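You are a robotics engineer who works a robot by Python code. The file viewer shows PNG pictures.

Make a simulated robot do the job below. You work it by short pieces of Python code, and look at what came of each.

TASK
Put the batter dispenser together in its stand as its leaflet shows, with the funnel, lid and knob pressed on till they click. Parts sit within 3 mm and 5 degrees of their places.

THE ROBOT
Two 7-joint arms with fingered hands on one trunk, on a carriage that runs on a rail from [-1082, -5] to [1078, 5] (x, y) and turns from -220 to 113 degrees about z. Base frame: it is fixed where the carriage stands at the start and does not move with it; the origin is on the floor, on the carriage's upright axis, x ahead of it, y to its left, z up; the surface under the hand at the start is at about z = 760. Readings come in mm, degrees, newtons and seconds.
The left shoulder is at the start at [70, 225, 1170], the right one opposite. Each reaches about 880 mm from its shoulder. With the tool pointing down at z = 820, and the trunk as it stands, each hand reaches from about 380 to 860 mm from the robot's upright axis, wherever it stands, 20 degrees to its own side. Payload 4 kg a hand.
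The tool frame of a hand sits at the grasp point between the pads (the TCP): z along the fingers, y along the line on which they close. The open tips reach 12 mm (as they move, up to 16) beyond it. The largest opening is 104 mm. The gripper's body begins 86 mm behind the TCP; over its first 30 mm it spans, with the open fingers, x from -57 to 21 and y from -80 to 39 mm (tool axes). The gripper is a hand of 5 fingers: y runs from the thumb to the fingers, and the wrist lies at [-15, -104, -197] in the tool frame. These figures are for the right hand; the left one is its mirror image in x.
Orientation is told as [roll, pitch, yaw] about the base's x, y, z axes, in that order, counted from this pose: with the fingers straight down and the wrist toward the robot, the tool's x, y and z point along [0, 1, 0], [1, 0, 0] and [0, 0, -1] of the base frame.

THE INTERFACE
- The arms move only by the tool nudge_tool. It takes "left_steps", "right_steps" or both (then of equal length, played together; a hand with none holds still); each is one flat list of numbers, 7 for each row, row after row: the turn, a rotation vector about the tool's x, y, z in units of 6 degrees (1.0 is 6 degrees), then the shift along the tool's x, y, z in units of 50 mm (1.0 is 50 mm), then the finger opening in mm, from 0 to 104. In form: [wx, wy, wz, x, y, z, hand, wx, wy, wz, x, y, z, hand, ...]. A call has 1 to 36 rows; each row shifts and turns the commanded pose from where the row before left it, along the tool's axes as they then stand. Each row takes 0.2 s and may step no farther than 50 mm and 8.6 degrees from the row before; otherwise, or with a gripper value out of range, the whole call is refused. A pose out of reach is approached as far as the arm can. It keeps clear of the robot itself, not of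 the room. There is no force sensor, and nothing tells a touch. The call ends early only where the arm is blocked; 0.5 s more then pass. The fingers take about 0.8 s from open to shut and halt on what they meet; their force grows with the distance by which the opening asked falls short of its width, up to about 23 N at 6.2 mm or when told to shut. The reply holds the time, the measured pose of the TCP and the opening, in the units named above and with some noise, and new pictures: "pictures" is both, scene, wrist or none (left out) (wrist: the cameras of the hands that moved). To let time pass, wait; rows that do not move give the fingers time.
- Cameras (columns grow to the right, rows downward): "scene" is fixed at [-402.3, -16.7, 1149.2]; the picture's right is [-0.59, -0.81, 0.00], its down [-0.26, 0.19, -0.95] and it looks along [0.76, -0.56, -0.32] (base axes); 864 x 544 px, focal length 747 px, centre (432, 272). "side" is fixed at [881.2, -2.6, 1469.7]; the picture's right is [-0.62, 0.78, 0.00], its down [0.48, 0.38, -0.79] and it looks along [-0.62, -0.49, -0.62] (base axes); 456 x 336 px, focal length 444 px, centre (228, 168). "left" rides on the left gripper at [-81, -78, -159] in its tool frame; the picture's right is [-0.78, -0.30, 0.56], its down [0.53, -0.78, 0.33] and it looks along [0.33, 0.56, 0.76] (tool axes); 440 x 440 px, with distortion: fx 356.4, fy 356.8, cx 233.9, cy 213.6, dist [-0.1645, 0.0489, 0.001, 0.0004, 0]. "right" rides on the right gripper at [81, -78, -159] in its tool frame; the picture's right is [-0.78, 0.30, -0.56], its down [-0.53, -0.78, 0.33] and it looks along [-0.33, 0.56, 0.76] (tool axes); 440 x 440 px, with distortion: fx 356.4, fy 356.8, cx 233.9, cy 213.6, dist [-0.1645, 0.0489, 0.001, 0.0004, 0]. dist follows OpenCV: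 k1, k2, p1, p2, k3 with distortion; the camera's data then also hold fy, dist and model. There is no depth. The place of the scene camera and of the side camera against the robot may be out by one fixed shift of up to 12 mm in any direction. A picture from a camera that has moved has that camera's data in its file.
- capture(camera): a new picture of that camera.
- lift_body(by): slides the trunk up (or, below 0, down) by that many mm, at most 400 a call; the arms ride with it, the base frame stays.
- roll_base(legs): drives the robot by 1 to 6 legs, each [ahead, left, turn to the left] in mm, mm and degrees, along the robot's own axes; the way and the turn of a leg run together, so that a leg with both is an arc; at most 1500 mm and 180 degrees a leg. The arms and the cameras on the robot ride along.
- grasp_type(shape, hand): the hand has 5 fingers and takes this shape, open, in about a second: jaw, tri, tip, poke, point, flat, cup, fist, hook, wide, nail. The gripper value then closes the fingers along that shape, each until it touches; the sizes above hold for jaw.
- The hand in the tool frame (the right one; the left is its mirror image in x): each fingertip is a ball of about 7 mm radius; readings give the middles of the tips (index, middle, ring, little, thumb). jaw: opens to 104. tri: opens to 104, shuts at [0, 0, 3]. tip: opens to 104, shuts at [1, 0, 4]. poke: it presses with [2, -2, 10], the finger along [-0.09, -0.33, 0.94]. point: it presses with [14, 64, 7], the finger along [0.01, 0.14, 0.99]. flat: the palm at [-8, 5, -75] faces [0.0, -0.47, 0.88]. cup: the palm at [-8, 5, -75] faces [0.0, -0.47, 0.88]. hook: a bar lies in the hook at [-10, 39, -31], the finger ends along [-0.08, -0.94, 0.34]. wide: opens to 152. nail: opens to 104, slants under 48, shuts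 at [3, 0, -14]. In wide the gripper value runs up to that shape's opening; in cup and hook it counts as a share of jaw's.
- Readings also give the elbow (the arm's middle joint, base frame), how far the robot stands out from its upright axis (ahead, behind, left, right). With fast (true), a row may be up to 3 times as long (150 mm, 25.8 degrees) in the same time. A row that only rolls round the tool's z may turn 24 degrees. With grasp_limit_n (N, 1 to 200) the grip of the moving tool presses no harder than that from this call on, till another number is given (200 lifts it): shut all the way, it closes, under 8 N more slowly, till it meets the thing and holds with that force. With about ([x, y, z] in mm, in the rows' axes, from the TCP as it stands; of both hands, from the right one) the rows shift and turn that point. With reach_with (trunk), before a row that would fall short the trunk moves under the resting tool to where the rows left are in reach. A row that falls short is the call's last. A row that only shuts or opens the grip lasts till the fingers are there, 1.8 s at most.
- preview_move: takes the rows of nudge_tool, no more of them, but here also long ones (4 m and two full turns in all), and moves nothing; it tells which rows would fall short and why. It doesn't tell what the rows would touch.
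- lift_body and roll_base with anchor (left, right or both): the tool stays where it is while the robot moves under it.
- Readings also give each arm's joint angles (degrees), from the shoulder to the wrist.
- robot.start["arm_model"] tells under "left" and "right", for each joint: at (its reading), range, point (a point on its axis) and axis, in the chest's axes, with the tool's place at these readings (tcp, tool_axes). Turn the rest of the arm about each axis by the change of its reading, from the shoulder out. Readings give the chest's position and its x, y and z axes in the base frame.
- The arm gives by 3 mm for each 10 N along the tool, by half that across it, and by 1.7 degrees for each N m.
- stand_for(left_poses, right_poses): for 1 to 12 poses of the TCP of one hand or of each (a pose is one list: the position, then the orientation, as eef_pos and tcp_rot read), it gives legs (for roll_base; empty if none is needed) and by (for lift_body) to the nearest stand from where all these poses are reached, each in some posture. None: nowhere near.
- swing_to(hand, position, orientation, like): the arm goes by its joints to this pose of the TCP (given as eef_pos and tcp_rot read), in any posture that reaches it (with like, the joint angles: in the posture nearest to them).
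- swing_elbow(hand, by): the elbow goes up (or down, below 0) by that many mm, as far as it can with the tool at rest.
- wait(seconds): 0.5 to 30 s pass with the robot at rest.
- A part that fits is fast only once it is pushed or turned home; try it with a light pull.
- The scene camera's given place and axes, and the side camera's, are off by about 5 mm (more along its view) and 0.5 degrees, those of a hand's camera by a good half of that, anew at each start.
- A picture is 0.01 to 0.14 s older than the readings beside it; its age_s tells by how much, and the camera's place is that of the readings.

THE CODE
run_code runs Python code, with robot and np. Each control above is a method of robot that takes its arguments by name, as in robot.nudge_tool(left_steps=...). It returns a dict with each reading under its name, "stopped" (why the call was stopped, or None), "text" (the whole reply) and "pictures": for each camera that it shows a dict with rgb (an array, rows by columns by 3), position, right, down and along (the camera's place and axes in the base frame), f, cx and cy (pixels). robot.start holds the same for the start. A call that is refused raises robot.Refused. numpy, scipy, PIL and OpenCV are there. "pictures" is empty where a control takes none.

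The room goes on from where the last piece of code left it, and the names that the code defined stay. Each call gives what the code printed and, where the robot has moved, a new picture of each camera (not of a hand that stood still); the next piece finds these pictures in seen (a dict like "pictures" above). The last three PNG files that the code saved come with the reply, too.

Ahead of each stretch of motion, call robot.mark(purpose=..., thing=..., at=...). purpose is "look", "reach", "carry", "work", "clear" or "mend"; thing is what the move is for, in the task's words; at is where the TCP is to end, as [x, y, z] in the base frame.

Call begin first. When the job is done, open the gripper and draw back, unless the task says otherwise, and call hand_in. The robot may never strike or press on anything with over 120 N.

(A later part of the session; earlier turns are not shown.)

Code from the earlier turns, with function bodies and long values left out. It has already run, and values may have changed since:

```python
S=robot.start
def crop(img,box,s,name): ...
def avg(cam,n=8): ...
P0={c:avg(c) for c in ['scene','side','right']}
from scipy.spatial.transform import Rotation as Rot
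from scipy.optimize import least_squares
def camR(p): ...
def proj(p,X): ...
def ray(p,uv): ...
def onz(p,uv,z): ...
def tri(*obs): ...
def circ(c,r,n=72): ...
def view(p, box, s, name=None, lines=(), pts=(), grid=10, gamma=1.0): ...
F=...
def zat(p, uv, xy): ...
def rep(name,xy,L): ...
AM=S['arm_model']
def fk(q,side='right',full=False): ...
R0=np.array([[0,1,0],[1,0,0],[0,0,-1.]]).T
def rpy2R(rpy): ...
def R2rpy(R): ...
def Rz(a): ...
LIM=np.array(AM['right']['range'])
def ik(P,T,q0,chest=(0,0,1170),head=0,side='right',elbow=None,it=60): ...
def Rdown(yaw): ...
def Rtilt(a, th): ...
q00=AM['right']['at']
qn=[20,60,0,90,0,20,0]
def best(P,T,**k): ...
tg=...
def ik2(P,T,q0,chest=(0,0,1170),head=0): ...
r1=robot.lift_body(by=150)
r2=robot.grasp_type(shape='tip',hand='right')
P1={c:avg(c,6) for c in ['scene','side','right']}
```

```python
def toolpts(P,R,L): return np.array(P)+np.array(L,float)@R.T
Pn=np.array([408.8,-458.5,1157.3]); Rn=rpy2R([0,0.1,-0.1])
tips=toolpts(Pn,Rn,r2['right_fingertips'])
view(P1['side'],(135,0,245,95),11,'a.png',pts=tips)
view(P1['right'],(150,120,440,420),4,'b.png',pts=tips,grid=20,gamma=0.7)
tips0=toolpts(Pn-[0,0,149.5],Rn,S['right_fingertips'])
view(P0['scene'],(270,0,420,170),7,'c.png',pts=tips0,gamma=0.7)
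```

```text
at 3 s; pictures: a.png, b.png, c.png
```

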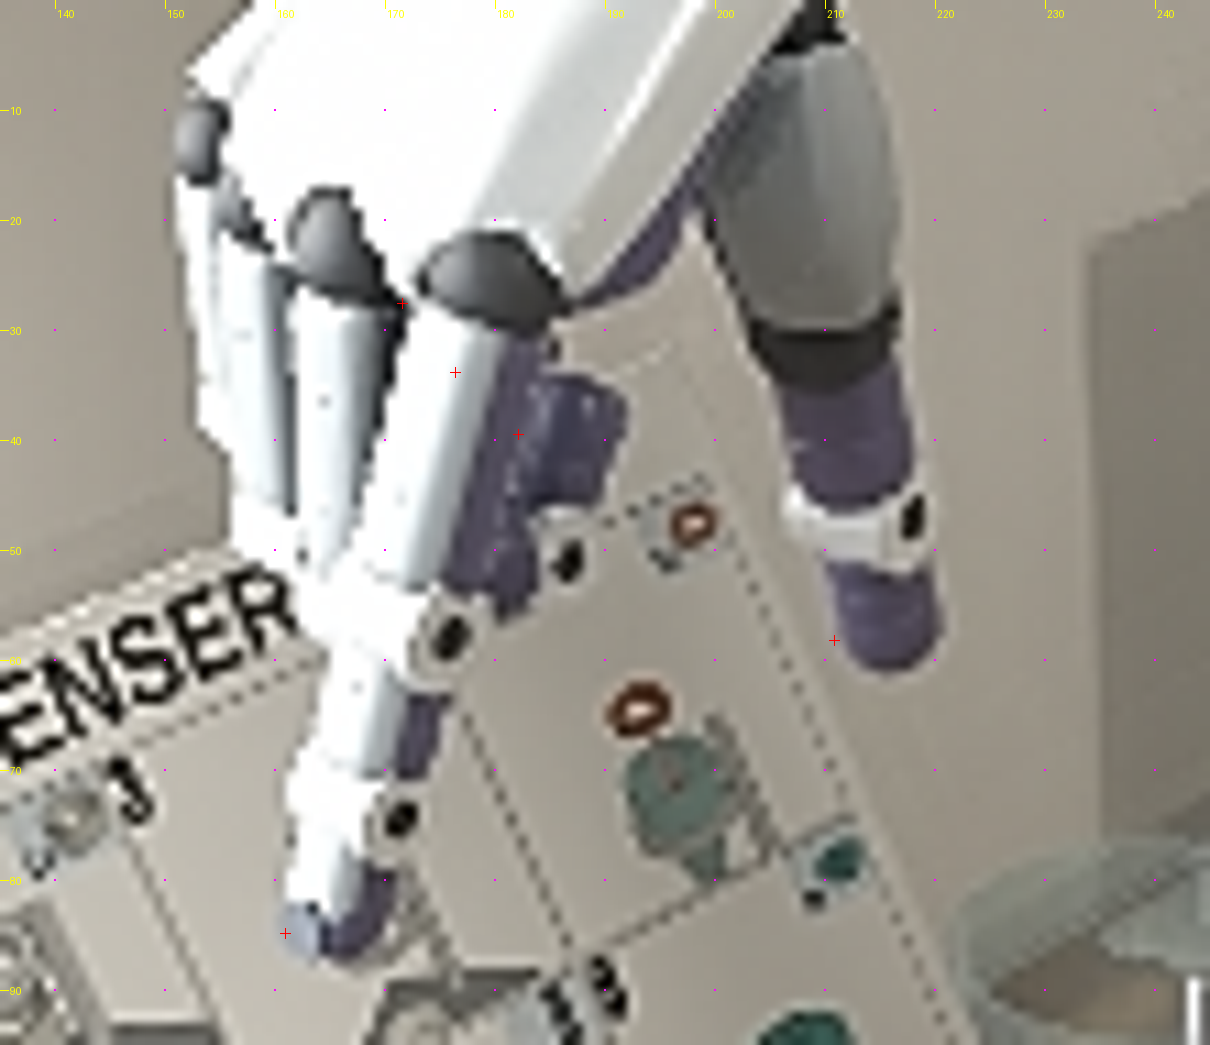

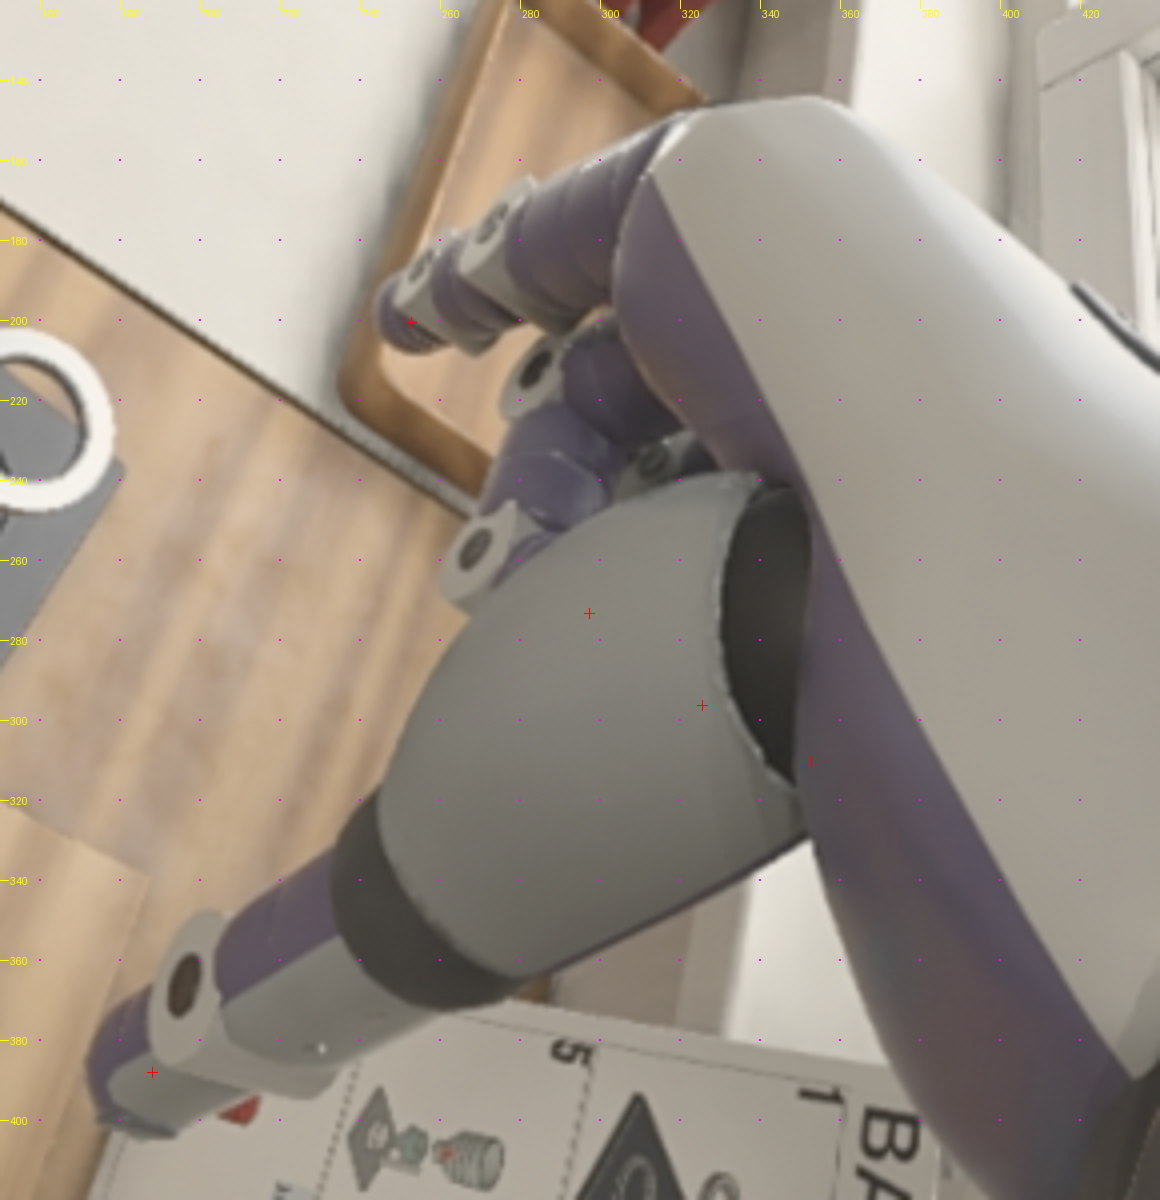

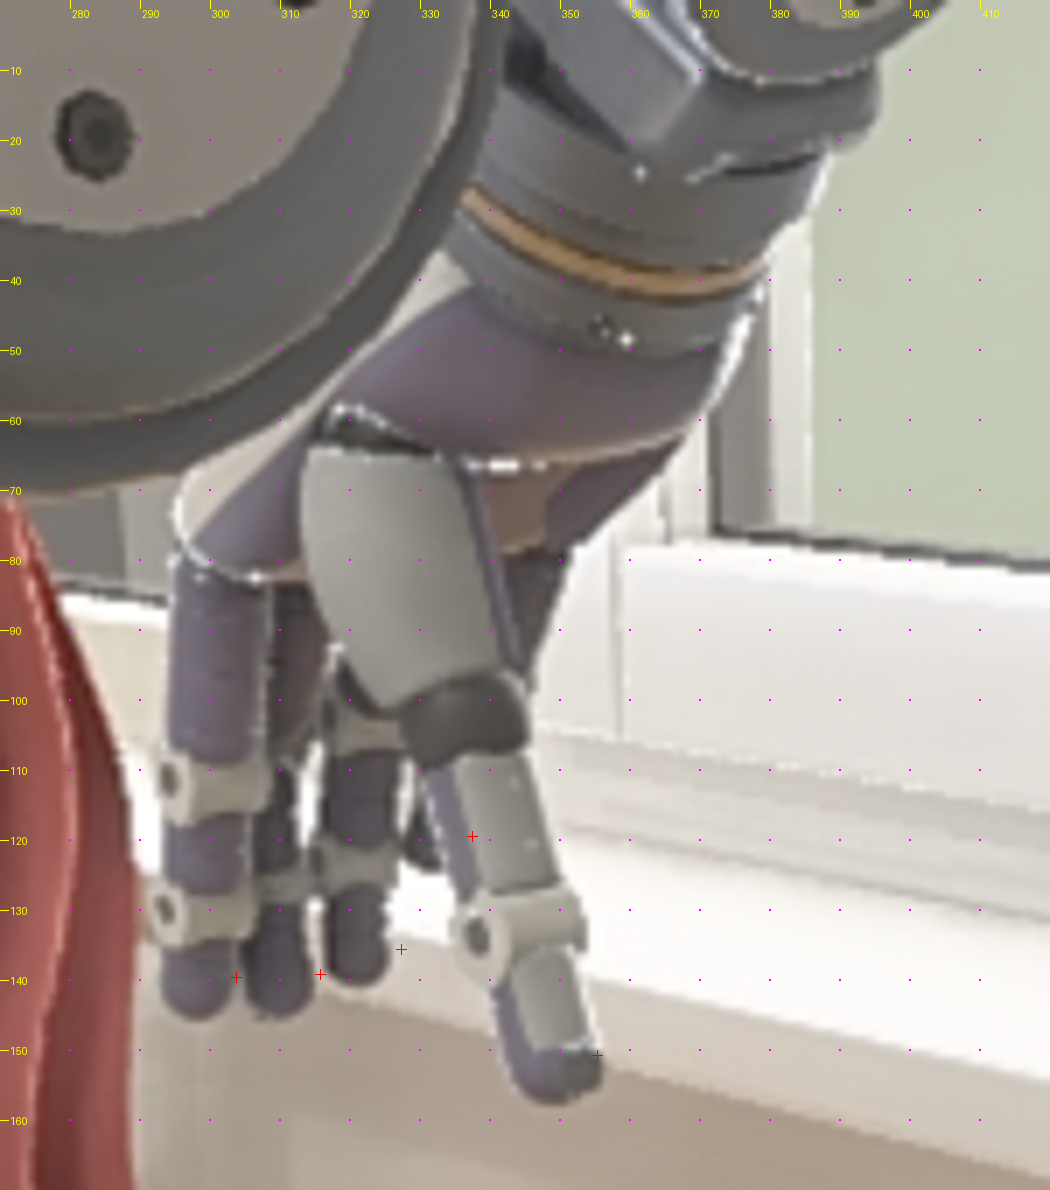

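```python
from scipy.ndimage import map_coordinates, gaussian_filter
# camera corrections: 6-vector (shift mm in camera axes, rotation deg in camera axes)
CAL={'scene':np.zeros(6),'side':np.zeros(6),'right':np.zeros(6)}
def corr(p,c,extra=None):
    q=dict(p); R=camR(p); U,_,Vt=np.linalg.svd(R); R=U@Vt
    q['position']=np.array(p['position'],float)+c[:3]@R
    if extra is not None: q['position']=q['position']+extra[:3]; c=np.r_[c[:3],c[3:]+extra[3:]]
    R=Rot.from_rotvec(np.radians(c[3:])).as_matrix().T@R
    q['right'],q['down'],q['along']=R; return q
VIEWS={'sc':('scene',P1['scene']),'sd':('side',P1['side']),'r0':('right',P0['right']),'r1':('right',P1['right'])}
EX={}
def cam(v):
    k,p=VIEWS[v]; return corr(p,CAL[k],EX.get(v))
OBS={}  # (view,name)->(uv,sigma)
PTS={}; FIX={}
def ob(v,n,uv,s=0.5): OBS[(v,n)]=(np.array(uv,float),s)
for k,v in F.items():
    for vv,u in zip(('sc','sd','r0'),v):
        if u is not None: ob(vv,k,u,0.7)
ob('sc','rodtop',(578,224.2)); ob('sd','rodtop',(243.7,89.3))
ob('sc','collar',(573.2,300.4)); ob('sd','collar',(243.7,119),0.8)
for n,u in zip(range(3),[(298,140),(309.5,139.7),(321,136)]): FIX['t0_%d'%n]=tips0[n]; ob('sc','t0_%d'%n,u,1.0)
FIX['t0_4']=tips0[4]; ob('sc','t0_4',(349,151),1.0)
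FIX['t1_0']=tips[0]; ob('sd','t1_0',(165.5,82.7),1.0); FIX['t1_4']=tips[4]; ob('sd','t1_4',(215.7,56.3),1.0)
def BA(verbose=True):
    names=sorted({n for (v,n) in OBS if n not in FIX and sum((w,n) in OBS for w in VIEWS)>=2})
    hv=[v for v in VIEWS if VIEWS[v][0]=='right' and any(k[0]==v for k in OBS)]
    for n in names:
        if n not in PTS: PTS[n]=tri(*[(cam(v),OBS[(v,n)][0]) for v in VIEWS if (v,n) in OBS])[0]
    x0=np.r_[CAL['scene'],CAL['side'],CAL['right'],np.zeros(3),np.concatenate([EX.get(v,np.zeros(6)) for v in hv]),np.concatenate([PTS[n] for n in names])]
    byv={v:[n for (w,n) in OBS if w==v and (n in FIX or n in names)] for v in VIEWS}
    def unpack(x):
        CAL['scene'],CAL['side'],CAL['right']=x[:6].copy(),x[6:12].copy(),x[12:18].copy()
        for i,v in enumerate(hv): EX[v]=x[21+6*i:27+6*i].copy()
        o=21+6*len(hv)
        for i,n in enumerate(names): PTS[n]=x[o+3*i:o+3*i+3].copy()
    def f(x):
        unpack(x); r=[]
        for v,ns in byv.items():
            if not ns: continue
            X=np.array([FIX[n] if n in FIX else PTS[n] for n in ns]); U=np.array([OBS[(v,n)][0] for n in ns]); s=np.array([OBS[(v,n)][1] for n in ns])
            r.append(((proj(cam(v),X)-U)/s[:,None]).ravel())
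        sh=x[18:21]
        for k,vv in (('scene','sc'),('side','sd')):
            r.append((CAL[k][:3]-camR(VIEWS[vv][1])@sh)/np.array([4,4,7])); r.append(CAL[k][3:]/0.45)
        r+= [sh/7,CAL['right'][:3]/2.5,CAL['right'][3:]/0.3]
        for v in hv: r.append(EX[v]/np.array([.6,.6,.6,.06,.06,.06]))
        for fn in CONS: r.append(np.atleast_1d(fn()))
        return np.concatenate(r)
    s=least_squares(f,x0,loss='soft_l1',f_scale=2.0); unpack(s.x)
    cov=np.linalg.inv(s.jac.T@s.jac); sd_=np.sqrt(np.diag(cov)); o=21+6*len(hv)
    if verbose:
        with np.printoptions(precision=2):
            print('cost',round(2*s.cost,1),'dof',len(s.fun)-len(s.x)); print(CAL); print('sd right',sd_[12:18]); print('EX',{v:EX[v] for v in hv})
        for i,n in enumerate(names):
            print(n.ljust(10),PTS[n],sd_[o+3*i:o+3*i+3],' '.join('%s(%.1f,%.1f)'%(v,*(proj(cam(v),PTS[n])[0]-OBS[(v,n)][0])) for v in VIEWS if (v,n) in OBS))
        print({n:[(v,proj(cam(v),FIX[n])[0]-OBS[(v,n)][0]) for v in VIEWS if (v,n) in OBS] for n in FIX})
CONS=[lambda:(PTS['ringtop']-PTS['basering'])[:2]/0.2, lambda:(PTS['funtop']-PTS['funbot'])[:2]/0.2, lambda:(PTS['rodtop']-PTS['collar'])[:2]/0.3]
BA()
view(cam('r1'),(0,170,200,440),5,'a.png',pts=list(PTS.values()))
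```

```text
cost 18.6 dof 48
{'scene': array([4.79, 0.9 , 2.39, 0.09, 0.15, 0.08]), 'side': array([-5.7 ,  2.32,  9.56,  0.1 , -0.26,  0.15]), 'right': array([-0.37,  0.01, -0.85,  0.09, -0.04,  0.05])}
sd right [1.77 1.81 1.9  0.24 0.24 0.23]
EX {'r0': array([-0.03,  0.03,  0.02,  0.  , -0.  ,  0.  ])}
basec1     [ 513.2 -375.2  772.5] [2.3 1.5 2.1] sc(-0.3,0.5) sd(0.1,-0.6) r0(0.3,-0.2)
basering   [ 564.5 -467.2  776. ] [2.3 1.4 2.2] sc(0.6,0.8) sd(0.1,-0.8) r0(0.2,-0.9)
boardc1    [ 465.3 -372.6  765.6] [2.1 1.4 2.1] sc(0.2,-0.5) sd(-0.3,0.7) r0(-0.4,0.3)
collar     [ 102.9 -581.5  868. ] [2.2 2.2 2. ] sc(-0.0,0.0) sd(-0.5,-0.3)
cuptop     [  68.8 -380.2  788.8] [2.7 2.  2.6] sc(-0.0,0.0) sd(-0.0,-0.0)
funbot     [ 367.5 -398.5  768.1] [1.8 1.3 2.1] sc(0.1,-0.3) sd(0.3,0.7) r0(-0.2,0.2)
funtop     [ 367.5 -398.4  891.2] [1.8 1.3 1.4] sc(-0.0,0.0) sd(-0.4,-0.0)
gasket     [  70.7 -522.1  772.4] [2.7 2.5 2.8] sc(0.1,-0.1) sd(0.1,0.3)
knobtop    [ 165.4 -447.9  793. ] [2.4 1.9 2.3] sc(-0.1,0.1) sd(-0.1,-0.2)
lidhole    [ 295.5 -540.7  797.9] [2.2 2.  2.1] sc(0.1,-0.1) sd(0.1,0.2)
noztop     [ 248.4 -414.4  823.8] [2.2 1.6 1.9] sc(-0.0,0.0) sd(-0.1,-0.1)
posttop    [ 574.7 -396.6  866.9] [2.3 1.4 1.6] sc(-0.5,-0.7) sd(-0.2,0.4) r0(-0.1,0.7)
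ringA      [ 415.6 -436.   779.5] [1.9 1.4 2. ] sc(0.2,0.1) sd(-0.1,-0.2) r0(-0.1,-0.2)
ringtop    [ 564.5 -467.3  867.2] [2.2 1.4 1.6] sc(-0.3,0.2) sd(0.3,0.0) r0(0.3,-0.1)
rodtop     [ 102.9 -581.5  951.2] [2.2 2.2 1.6] sc(-0.0,0.1) sd(0.1,-0.1)
springtop  [ 382.5 -552.2  806.3] [2.2 1.9 2. ] sc(0.0,-0.0) sd(0.0,0.0)
{'t0_0': [('sc', array([-0.3, -0.1]))], 't0_1': [('sc', array([ 0.2, -0.1]))], 't0_2': [('sc', array([ 0.4, -0.1]))], 't0_4': [('sc', array([-0.1, -0. ]))], 't1_0': [('sd', array([0.2, 0.4]))], 't1_4': [('sd', array([ 0.1, -0.1]))]}
at 3 s; pictures: a.png
```

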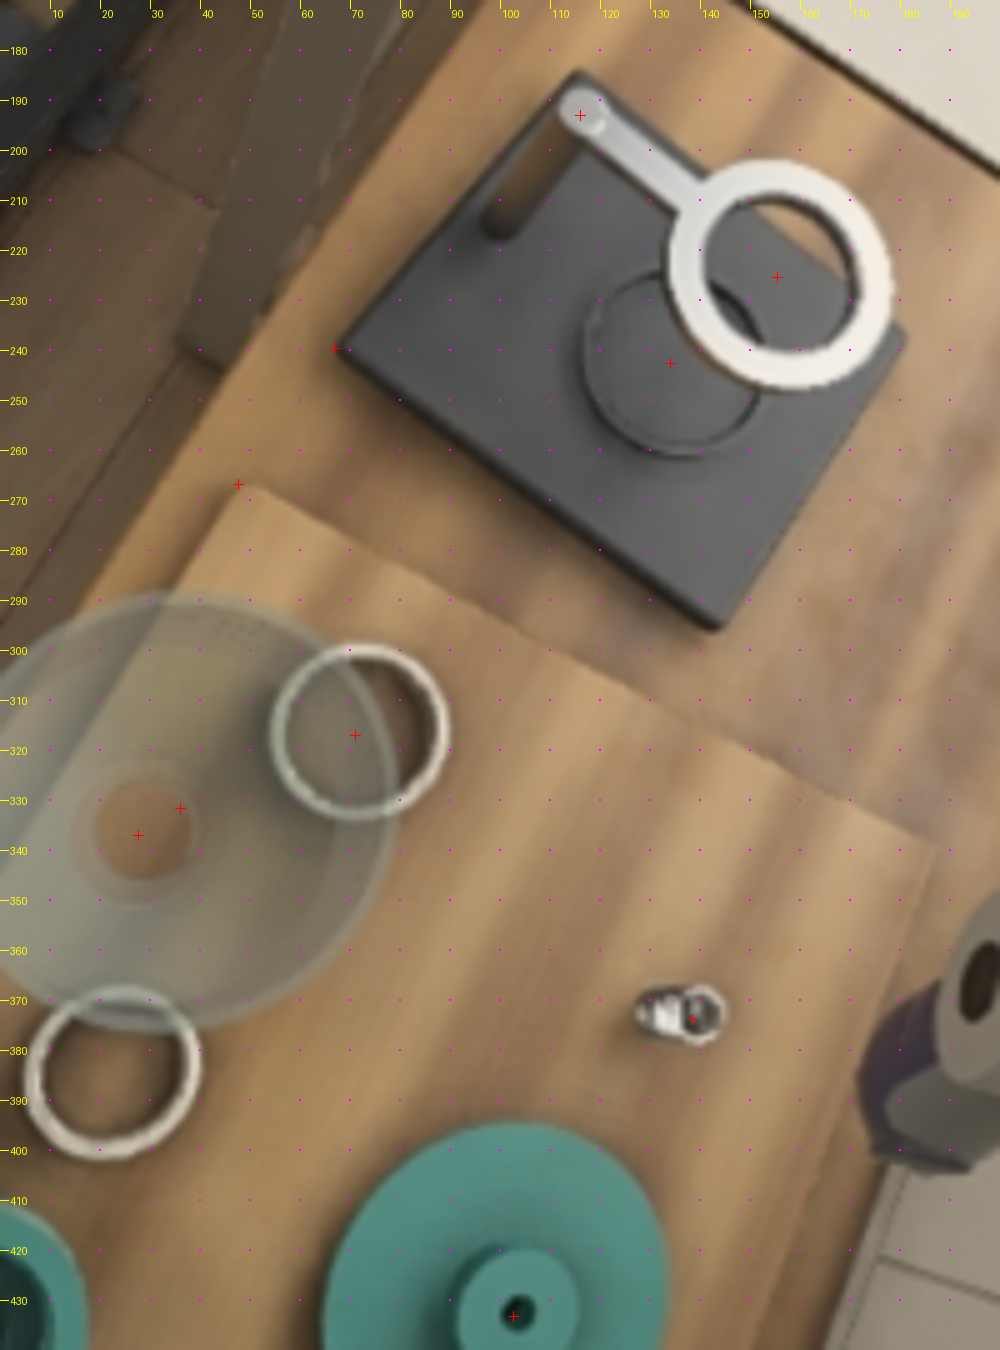

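```python
for n,u in dict(ringtop=(156,224.8),posttop=(116.3,192.2),ringA=(71.9,316.4),funbot=(28.6,336.2),springtop=(139.7,372.8),lidhole=(103.6,432.5),boardc1=(48.5,265.8),basering=(134.6,242)).items(): ob('r1',n,u,0.6)
ob('r1','boardc2',(187.3,338.7)); ob('sd','boardc2',(130.7,220.5))
ob('r1','ringB',(22.6,384.4)); ob('r0','ringB',(30.8,395.2))
BA(False)
c1,cs=cam('r1'),cam('sd')
def totool(X,P,R): return (np.array(X)-P)@R
for n,a,b in [('midDIP',(269,257.5),(186.6,51)),('idxPIP',(272,175),(176,57.7)),('idxDIP',(255.5,187),(171.5,74.3)),('thIP',(196,367),(218,47))]:
    X,e=tri((c1,np.array(a)),(cs,np.array(b))); print(n,totool(X,Pn,Rn),e)
def ontool(c,uv,ax,val,P,R):
    o=totool(c['position'],P,R); d=ray(c,uv)@R; return o+d*(val-o[ax])/d[ax]
print('midPIP',ontool(c1,(284,212),0,-3,Pn,Rn),'ringPIP',ontool(c1,(313,235),0,-20,Pn,Rn))
for n,u,x in [('idxMCP',(180,25),9),('midMCP',(165,22),-11),('ringMCP',(156,19),-30),('litMCP',(153,13),-48),('litPIP',(156,37),-43),('ringPIP',(159,48),-28),('midPIP',(166,54),-11)]: print(n,ontool(cs,u,0,x,Pn,Rn))
def stack(c,L): return [circ((c[0],c[1],z),r) for r,z in L]
c=PTS['cuptop']; print(c)
view(cam('sc'),(400,410,480,490),12,'a.png',lines=stack(c,[(27.2,c[2]),(24.3,c[2]),(27.2,c[2]-22)]))
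c=PTS['basering']; print(c,PTS['ringtop'])
LL=stack(c,[(30.5,c[2]),(28,c[2]),(30.5,c[2]-3),(34,867),(23,867),(34,861)])
view(cam('r0'),(135,140,245,250),10,'b.png',lines=LL)
view(cam('sc'),(240,210,330,310),10,'c.png',lines=LL)
```

```text
midDIP [ -2.3   7.  -29. ] [array([ 0.2, -0. ]), array([0., 0.])]
idxPIP [ 14.3  46.5 -36.5] [array([ 0.6, -0.1]), array([0.2, 0.2])]
idxDIP [  9.7  54.2 -12.3] [array([ 0., -0.]), array([0., 0.])]
thIP [ 10.4 -52.7 -18.7] [array([ 0.6, -0. ]), array([0.1, 0.1])]
midPIP [ -3.   36.3 -29.7] ringPIP [-20.   29.2 -36.8]
idxMCP [  9.   28.4 -78.1]
midMCP [-11.   37.9 -80.7]
ringMCP [-30.   37.1 -80.7]
litMCP [-48.   25.5 -82.5]
litPIP [-43.   29.3 -48.3]
ringPIP [-28.   39.2 -38. ]
midPIP [-11.  42. -34.]
[  68.8 -380.5  788.3]
[ 564.6 -467.4  775.4] [ 564.6 -467.4  866.8]
at 3 s; pictures: a.png, b.png, c.png
```

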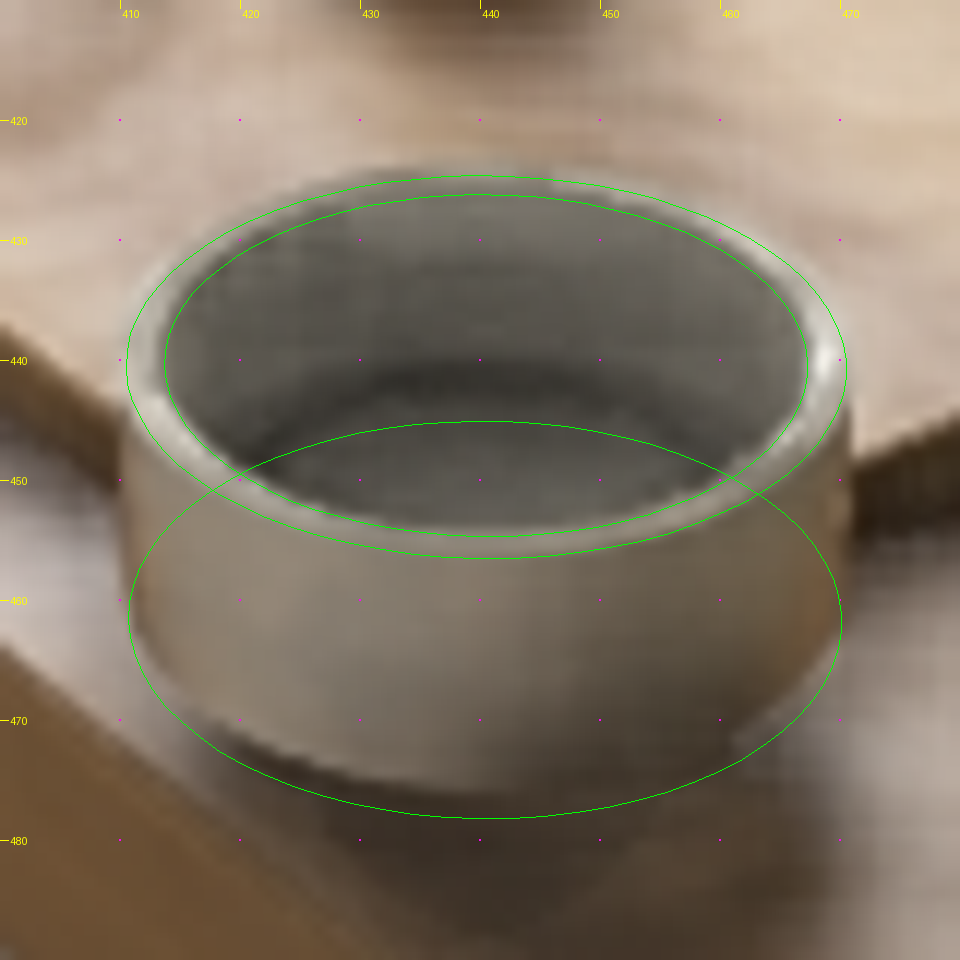

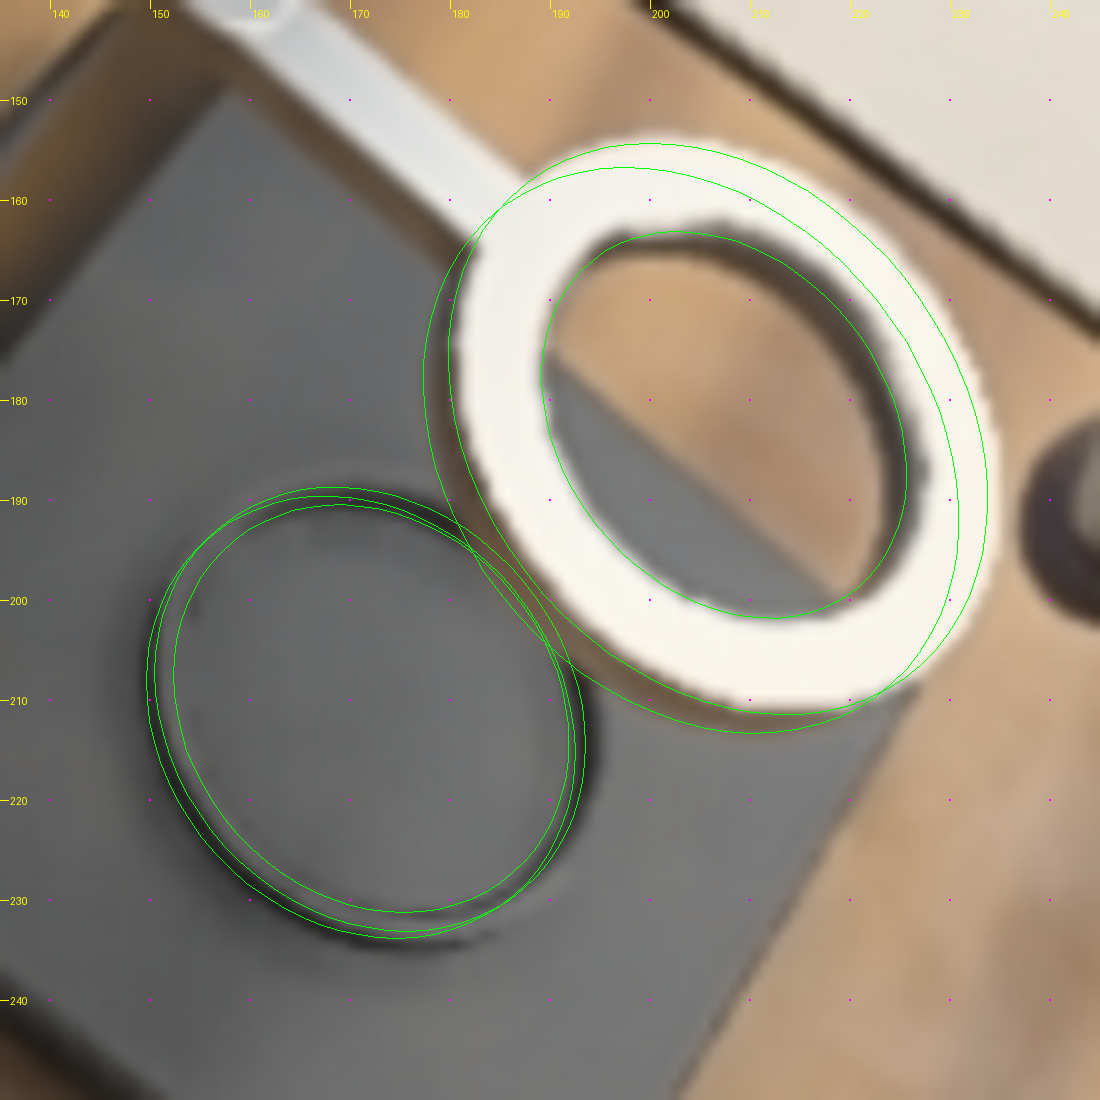

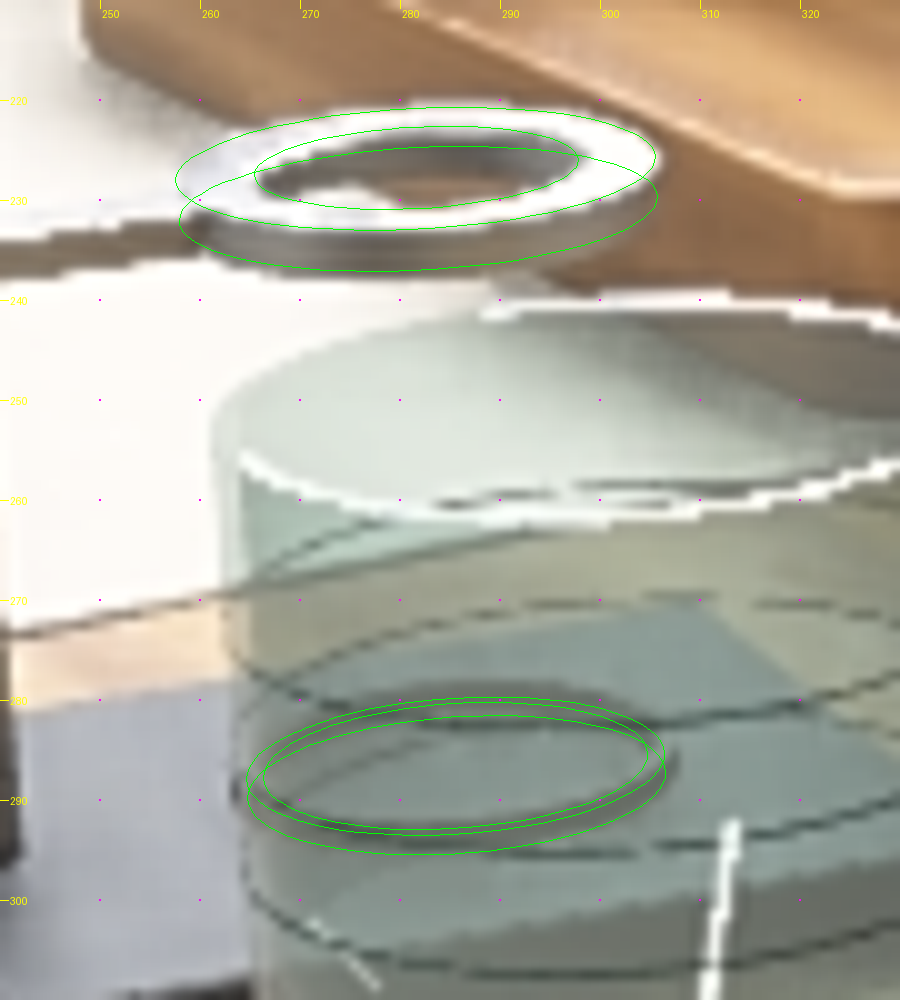

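```python
from scipy.interpolate import PchipInterpolator, CubicSpline
CMD={'P':np.array([408.8,-458.5,1157.3]),'e':np.array([0,0.05,-0.05]),'w':104.}
def plan(wps,v=40,wmax=8.0,ease=True,n=None,start=None):
    """wps: list of (P, rpy, width); smooth path from the commanded pose; v = top speed in mm per row"""
    c=start or CMD
    Q=np.array([np.r_[c['P'],c['e'],c['w']]]+[np.r_[p,e,w] for p,e,w in wps],float)
    def cost(A,B): return max(np.linalg.norm(A[:3]-B[:3])/v,np.degrees(Rot.from_matrix(rpy2R(A[3:6]).T@rpy2R(B[3:6])).magnitude())/wmax,1e-3)
    s=np.r_[0,np.cumsum([cost(Q[i],Q[i+1]) for i in range(len(Q)-1)])]
    f=PchipInterpolator(s,Q) if len(Q)>2 else (lambda t:Q[0]+np.outer(np.atleast_1d(t)/s[-1],Q[1]-Q[0]))
    ss=np.linspace(0,s[-1],200); D=f(ss); L=np.r_[0,np.cumsum([cost(D[i],D[i+1]) for i in range(199)])]
    if n is None: n=int(np.ceil(L[-1]))+(2 if ease and L[-1]>1 else 0)
    w=np.ones(n)
    if ease and n>=4: w[0]=w[-1]=0.35; w[1]=min(w[1],0.75); w[-2]=min(w[-2],0.7)
    elif ease and n==3: w[0]=w[-1]=0.6
    t=np.interp(np.cumsum(w)/w.sum()*L[-1],L,ss); out=f(t); out[-1]=Q[-1]
    return out
def rows(Q):
    P=CMD['P']; R=rpy2R(CMD['e']); o=[]
    for q in Q:
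        R2=rpy2R(q[3:6]); o+=list(np.degrees(Rot.from_matrix(R.T@R2).as_rotvec())/6)+list(R.T@(q[:3]-P)/50)+[float(np.clip(q[6],0,152))]; P=q[:3]; R=R2
    return [float(x) for x in o]
LOG=[]
def status(r):
    e=np.array(r['right_eef_pos'])-CMD['P']
    print('t',r['time'],'stopped',r['stopped'],'pos',r['right_eef_pos'],'rot',r['right_tcp_rot'],'err',e,'w',r['right_width'],'q',r['right_joint angles'],'chest',r['chest position'])
    print('   tips',r['right_fingertips'])
def run(Q,**k):
    global last
    Q=np.array(Q); r=robot.nudge_tool(right_steps=rows(Q),**k); last=r
    CMD['P'],CMD['e'],CMD['w']=Q[-1][:3].copy(),Q[-1][3:6].copy(),float(Q[-1][6]); LOG.append((dict(CMD),r)); status(r)
    if r['stopped']: print(r['text'])
    return r
def prev(Q): r=robot.preview_move(right_steps=rows(Q)); print(len(Q),'rows:',r['text']); return r
def handballs(w,shape='tip'):
    h=w/2+7; B=[]
    def seg(a,b,r,n=4):
        for t in np.linspace(0,1,n): B.append(np.r_[np.array(a)*(1-t)+np.array(b)*t,r])
    seg((0,-h,5),(0,-(h*.75+10),-22),8.5); seg((0,-(h*.75+10),-22),(2,-(h*.4+24),-52),11); seg((2,-(h*.4+24),-52),(2,-38,-90),17)
    seg((2,h,5),(6,h*.45+22,-36),8.5); seg((6,h*.45+22,-36),(10,27,-78),11)
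    for x,dz in ((-11,0),(-28,-5),(-44,-17)):
        if shape=='jaw' or (shape=='tri' and x==-11): seg((x,h,5+dz),(x,h*.45+22,-36+dz),8.5)
        else: seg((x,5,-29+dz),(x,36,-30+dz),9)
        seg((x,36,-30+dz),(x-3,27,-80),10)
    for x in (3,-18,-39): seg((x,15,-85),(x*.6-6,-45,-120),19)
    seg((-15,-60,-138),(-15,-104,-197),40); B.append(np.r_[-15,-104,-197,55]); B.append(np.r_[86,-86,-170,32]); seg((20,-80,-160),(81,-78,-165),14)
    return np.array(B)
# obstacles: name -> (x,y,r,z0,z1)
OBST={'rod':(103,-581.5,5,760,952),'collar':(103,-581.5,11,862,870),'plug':(103,-581.5,17,760,810),'funnel':(367.5,-398.4,46,818,892),'fneck':(367.5,-398.4,30,760,818),
'nozzle':(248.4,-414.4,29,760,824),'knob':(165.4,-448,15,760,793),'pin':(176,-420,4,760,785),'lid':(295.5,-540.7,47,760,781),'boss':(295.5,-540.7,16,760,798),'spring':(382.5,-552.2,8,760,807),
'gasket':(70.7,-522,19,760,773),'cup':(68.8,-380.5,28,760,788.5),'ringA':(415.6,-436,23,760,780),'ringB':(315,-417,24,760,780),'sring':(564.6,-467.4,34,860,867),'spost':(574.7,-396.6,7,760,867),'sarm':(570.5,-424,9,860,867),
'mpost':(-18,-482,10,760,905),'mpost2':(-215,-482,10,760,905),'mbase':(-118,-482,125,760,782),'bowl':(-57,-710,60,760,860),'sbase':(564.6,-467.4,75,760,773),'table':(300,-600,600,700,760)}
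def clear(Q,shape='tip',skip=(),held=None,top=5):
    res={}
    for i,q in enumerate(Q):
        B=handballs(min(max(q[6],held or 0),152),shape); X=q[:3]+B[:,:3]@rpy2R(q[3:6]).T
        for n,(x,y,r,z0,z1) in OBST.items():
            if n in skip: continue
            dr=np.hypot(X[:,0]-x,X[:,1]-y)-r; dz=np.maximum(z0-X[:,2],X[:,2]-z1)
            d=(np.where((dr>0)&(dz>0),np.hypot(dr,dz),np.maximum(dr,dz))-B[:,3]).min()
            if d<res.get(n,(1e9,))[0]: res[n]=(round(float(d),1),i)
        m=(X[:,0]>-20)&(X[:,0]<500)&(X[:,2]<1080)
        if m.any():
            d=((X[m,1]+644)*.87+(X[m,2]-762)*.495-B[m,3]).min()
            if d<res.get('leaflet',(1e9,))[0]: res['leaflet']=(round(float(d),1),i)
    print('clear',sorted(res.items(),key=lambda a:a[1][0])[:top])
Q=plan([((300,-455,1030),(10,0,-22),95),((160,-415,925),(33,0,-65),85),((52,-380.5,832),(46,0,-90),76)])
clear(Q); prev(Q)
```

```text
clear [('cup', (35.8, 16)), ('mpost', (37.5, 14)), ('mbase', (41.0, 16)), ('table', (60.0, 16)), ('knob', (78.7, 14))]
17 rows: right hand would fall short: row 12, 13, 14, 15, 16, 17 (row 12: joint 3, 7 at its end (1 is at the shoulder); short by 28.0 mm and 7.0 degrees; another posture of the arm reaches the last pose; with reach_with the robot looks for a place from which the rows are in reach)
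right fingertips at the last pose, as now bent (base frame): [[54.0, -439.0, 831.0], [13.0, -378.0, 858.0], [-1.0, -374.0, 850.0], [-14.0, -372.0, 845.0], [53.0, -322.0, 832.0]]
at 3 s; pictures: scene, side
```

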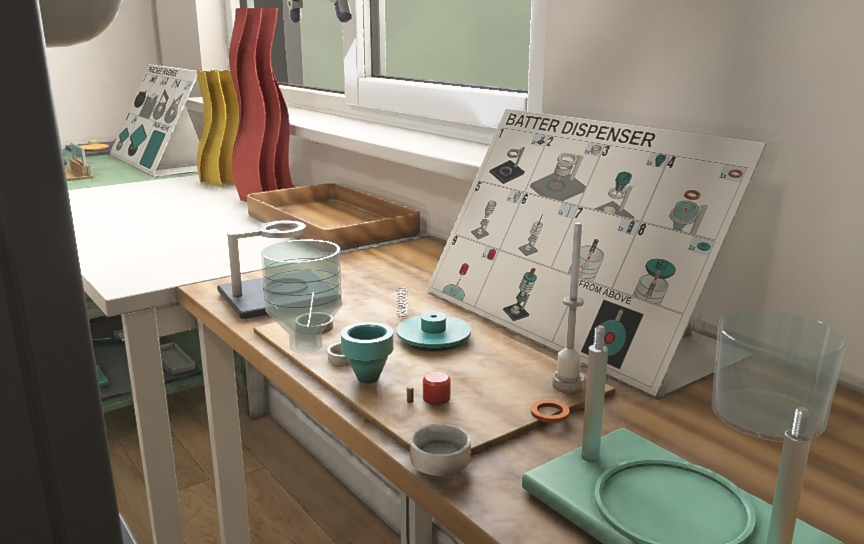

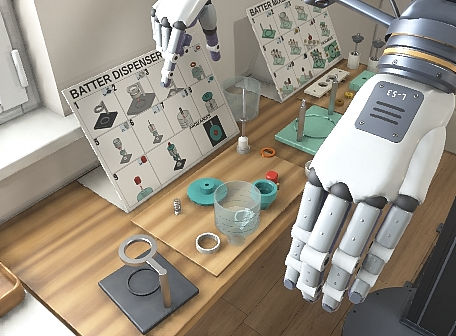

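```python
CH=np.array([0.,0,1319.3])
def jpath(q0,q1,n=6,w=76):
    o=[]
    for t in np.linspace(0,1,n+1)[1:]:
        p,T=fk(np.array(q0)*(1-t)+np.array(q1)*t); o.append((p+CH,R2rpy(T),w))
    return o
qt=ik2((52,-380.5,832),rpy2R((46,0,-90)),[-44,50,-60,100,114,94,36],chest=CH); print(qt)
for a in jpath(r2['right_joint angles'],qt[0]): print(a)
for wps in [[((310,-440,1040),(25,0,-10),95),((165,-410,930),(42,0,-45),85),((52,-380.5,832),(46,0,-90),76)],
            [((330,-440,1040),(30,0,-20),95),((175,-400,925),(46,0,-55),85),((52,-380.5,832),(46,0,-90),76)]]:
    Q=plan(wps); clear(Q); prev(Q)
```

```text
(array([-43.1,  59.2, -67.8, 112. , 120.1,  99.9,  33.2]), np.float64(0.003223787311619099), np.float64(15.110410011147948), array([ -54.4, -507.5, 1175.3]), array([-100.3, -276.1,  958.2]))
(array([ 370.1, -394.4, 1079. ]), array([27.6,  5.4,  0.7]), 76)
(array([ 346.9, -347.8, 1038.5]), array([52.1,  4.3, -5.1]), 76)
(array([ 328.8, -339.9, 1003. ]), array([ 69.1,   3.5, -20.8]), 76)
(array([ 287.3, -362.3,  948.9]), array([ 74.4,   5.9, -43.6]), 76)
(array([ 195.9, -386.1,  881.5]), array([ 65.6,   6.6, -68.9]), 76)
(array([  52. , -380.5,  832. ]), array([ 46.,   0., -90.]), 76)
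clear [('mpost', (27.5, 13)), ('cup', (35.8, 16)), ('mbase', (41.0, 16)), ('table', (60.0, 16)), ('knob', (75.2, 13))]
17 rows: every row is in reach
right fingertips at the last pose, as now bent (base frame): [[54.0, -439.0, 831.0], [13.0, -378.0, 858.0], [-1.0, -374.0, 850.0], [-14.0, -372.0, 845.0], [53.0, -322.0, 831.0]]
clear [('cup', (35.8, 15)), ('mpost', (39.7, 13)), ('mbase', (41.0, 15)), ('table', (60.0, 15)), ('knob', (74.7, 12))]
16 rows: every row is in reach
right fingertips at the last pose, as now bent (base frame): [[54.0, -439.0, 831.0], [13.0, -378.0, 858.0], [-1.0, -374.0, 850.0], [-14.0, -372.0, 845.0], [53.0, -322.0, 832.0]]
at 3 s; pictures: scene, side
```

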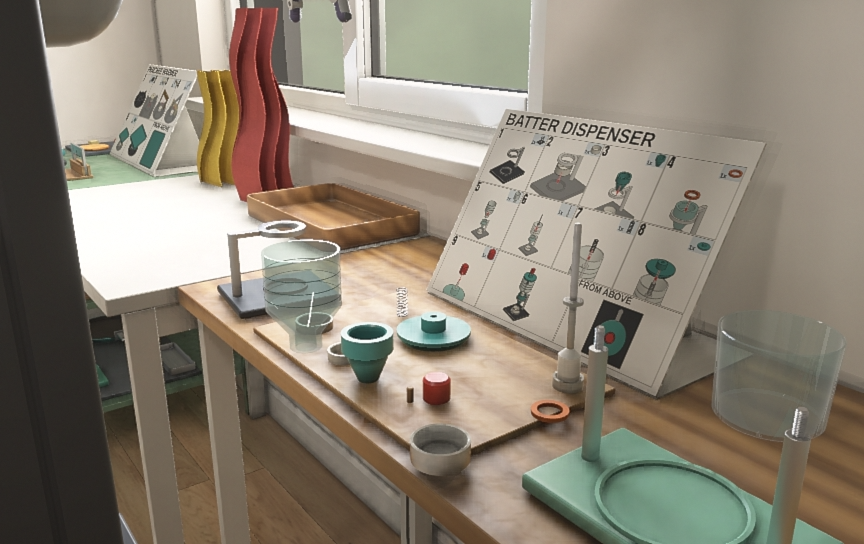

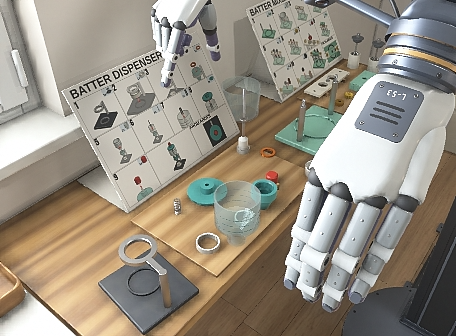

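```python
robot.mark(purpose='reach',thing='drip cup',at=[63,-380,789])
r=run(Q)
def snap(name,n=6,fixed=True):
    VIEWS[name]=('right',avg('right',n)); o={'right':VIEWS[name][1]}
    if fixed:
        for c in ('scene','side'): o[c]=avg(c,3)
    SN[name]=o; o['cmd']=dict(CMD); o['r']=last
    p=o['right']; R=rpy2R(last['right_tcp_rot']); print('cam->tcp',p['position']-R@np.array([81,-78,-159.])-CMD['P'])
    return o
SN={}
def cc(o,k): return corr(o[k],CAL[k])
o=snap('r2')
view(cam('r2'),(0,0,440,440),3,'a.png',pts=list(PTS.values()),grid=20)
```

```text
t 10.5 stopped None pos [52.7, -379.9, 834.2] rot [46.0, -0.2, -90.0] err [0.7 0.6 2.2] w 79.8 q [-16.0, 60.6, -101.4, 112.4, 131.2, 111.9, 41.5] chest [0.0, -0.2, 1319.1]
   tips [[-0.2, 44.5, 4.0], [-9.4, -4.7, -47.5], [-24.5, -7.1, -54.6], [-37.1, -8.7, -62.4], [-0.4, -46.3, 2.6]]
cam->tcp [-2.1  1.   3.4]
at 10 s; pictures: scene, right, side, a.png
```

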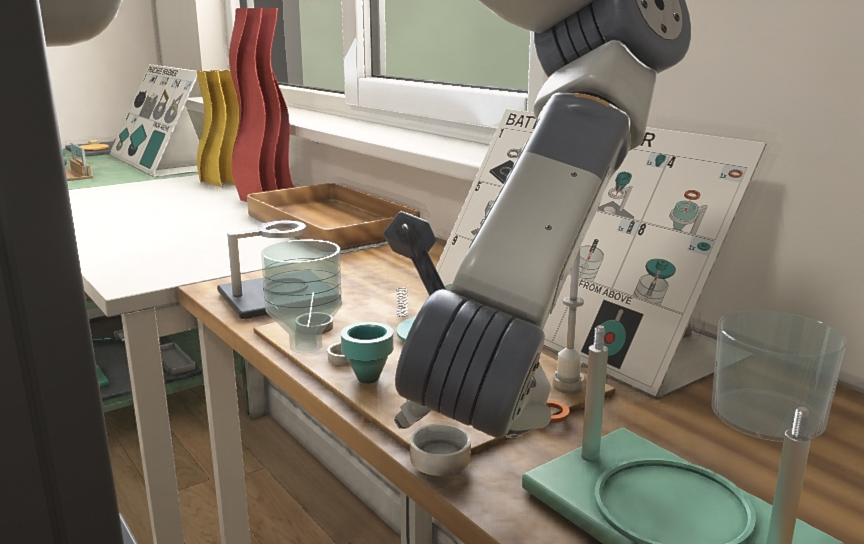

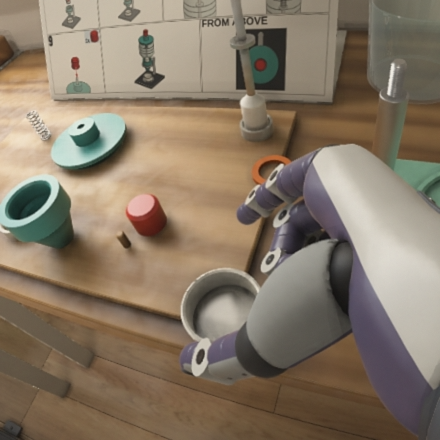

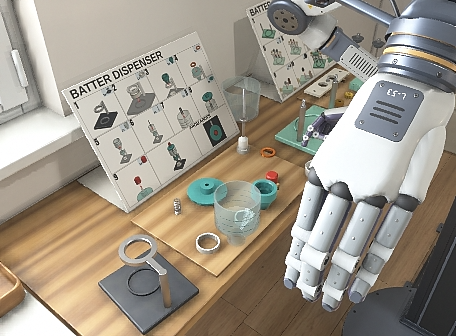

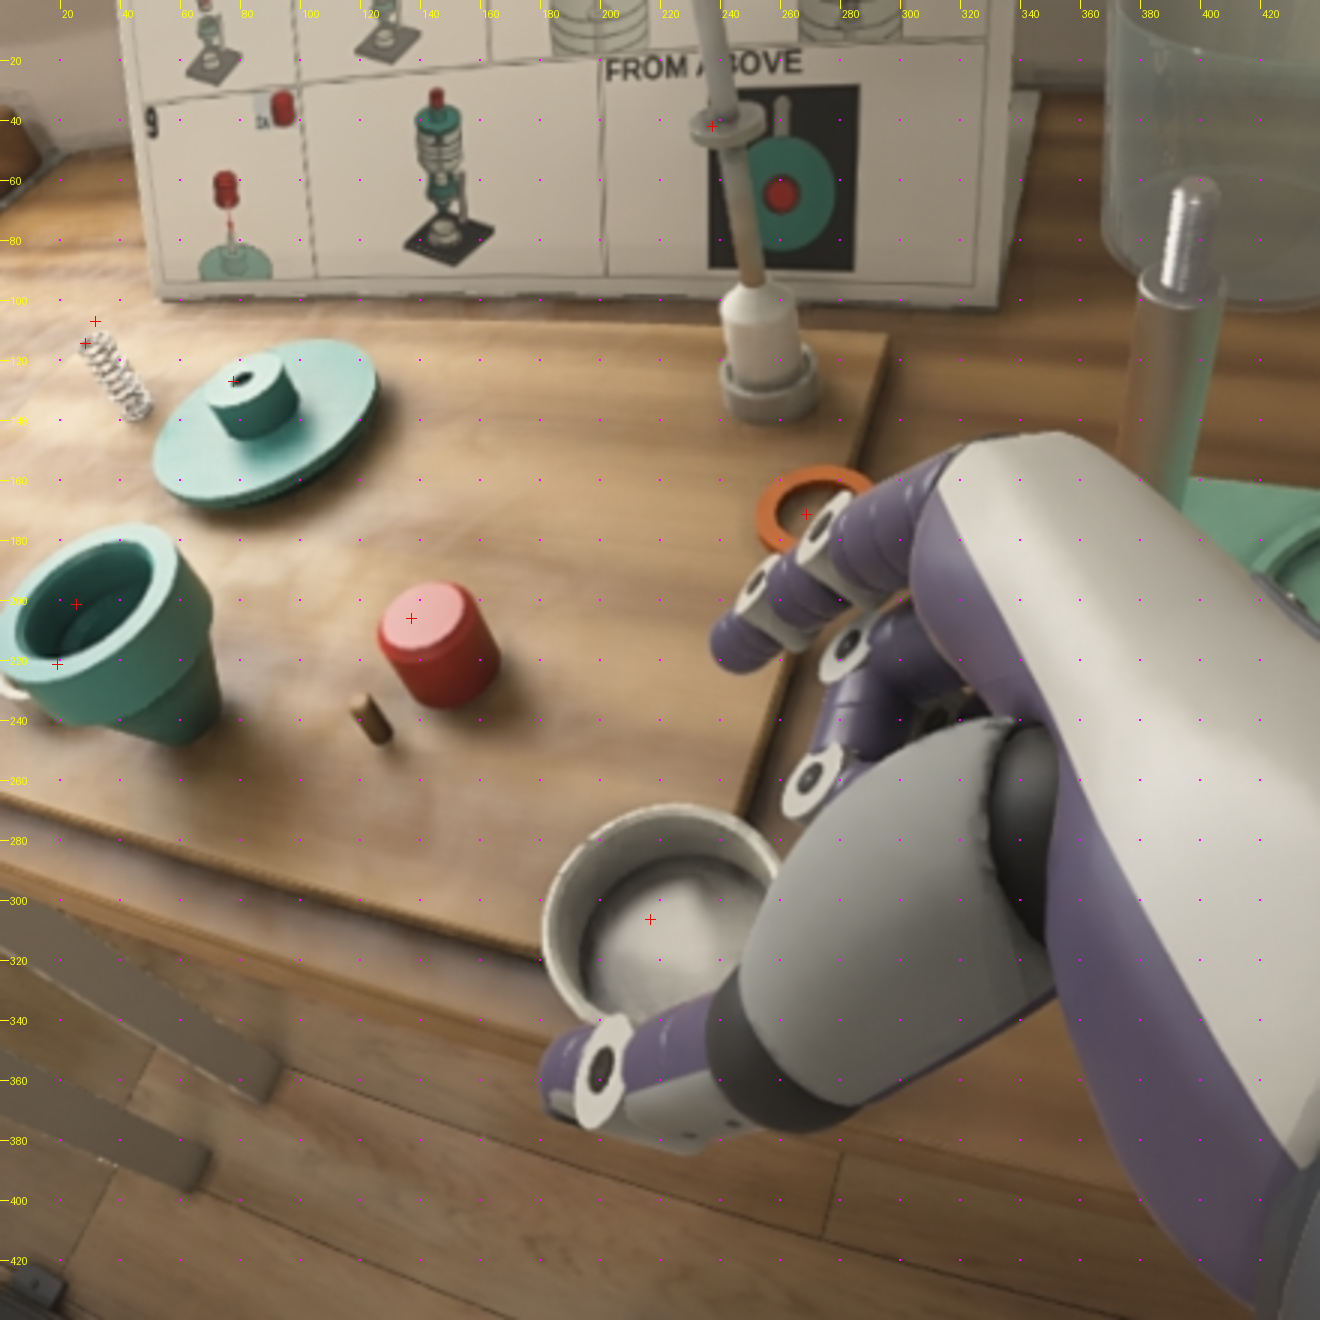

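```python
np.set_printoptions(precision=2)
def camtool(p,r):
    R=rpy2R(r['right_tcp_rot']); return (p['position']-np.array(r['right_eef_pos']))@R, camR(p)@R
for p,rr in ((P0['right'],S),(P1['right'],r2),(VIEWS['r2'][1],last),(seen['right'],last)):
    a,b=camtool(p,rr); print(a,np.round(b.ravel()*100,1))
    pf,Tf=fk(rr['right_joint angles']); print('   fk',pf+np.array([0,0,rr['chest position'][2]]),R2rpy(Tf),rr['right_eef_pos'],rr['right_tcp_rot'],p['position'])
view(cam('r2'),(0,100,180,260),8,'a.png')
view(cam('r2'),(170,250,290,370),10,'b.png')
view(cam('r2'),(200,20,420,200),7,'c.png')
```

```text
[  79.46  -78.82 -160.16] [-77.6  29.6 -55.8 -53.5 -77.7  33.2 -33.5  55.6  76.1]
   fk [ 408.57 -458.72 1007.66] [-0.03  0.12 -0.04] [409.1, -457.7, 1007.7] [0.0, 0.1, -0.1] [ 330.7 -378.1 1168. ]
[  81.56  -78.52 -159.46] [-77.5  29.6 -55.9 -53.7 -77.5  33.4 -33.4  55.9  75.9]
   fk [ 409.12 -458.41 1158.01] [-0.01  0.03 -0.04] [408.5, -459.1, 1157.8] [0.0, 0.1, -0.1] [ 330.4 -377.4 1317.4]
[  79.89  -78.41 -161.81] [-77.6  29.7 -55.7 -53.6 -77.6  33.2 -33.4  55.6  76.1]
   fk [  53.03 -379.93  833.88] [ 46.07  -0.2  -89.86] [52.7, -379.9, 834.2] [46.0, -0.2, -90.0] [  -8.2 -300.9 1003.8]
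[  79.89  -78.41 -161.81] [-77.6  29.7 -55.7 -53.6 -77.6  33.2 -33.4  55.6  76.1]
   fk [  53.03 -379.93  833.88] [ 46.07  -0.2  -89.86] [52.7, -379.9, 834.2] [46.0, -0.2, -90.0] [  -8.2 -300.9 1003.8]
at 10 s; pictures: a.png, b.png, c.png
```

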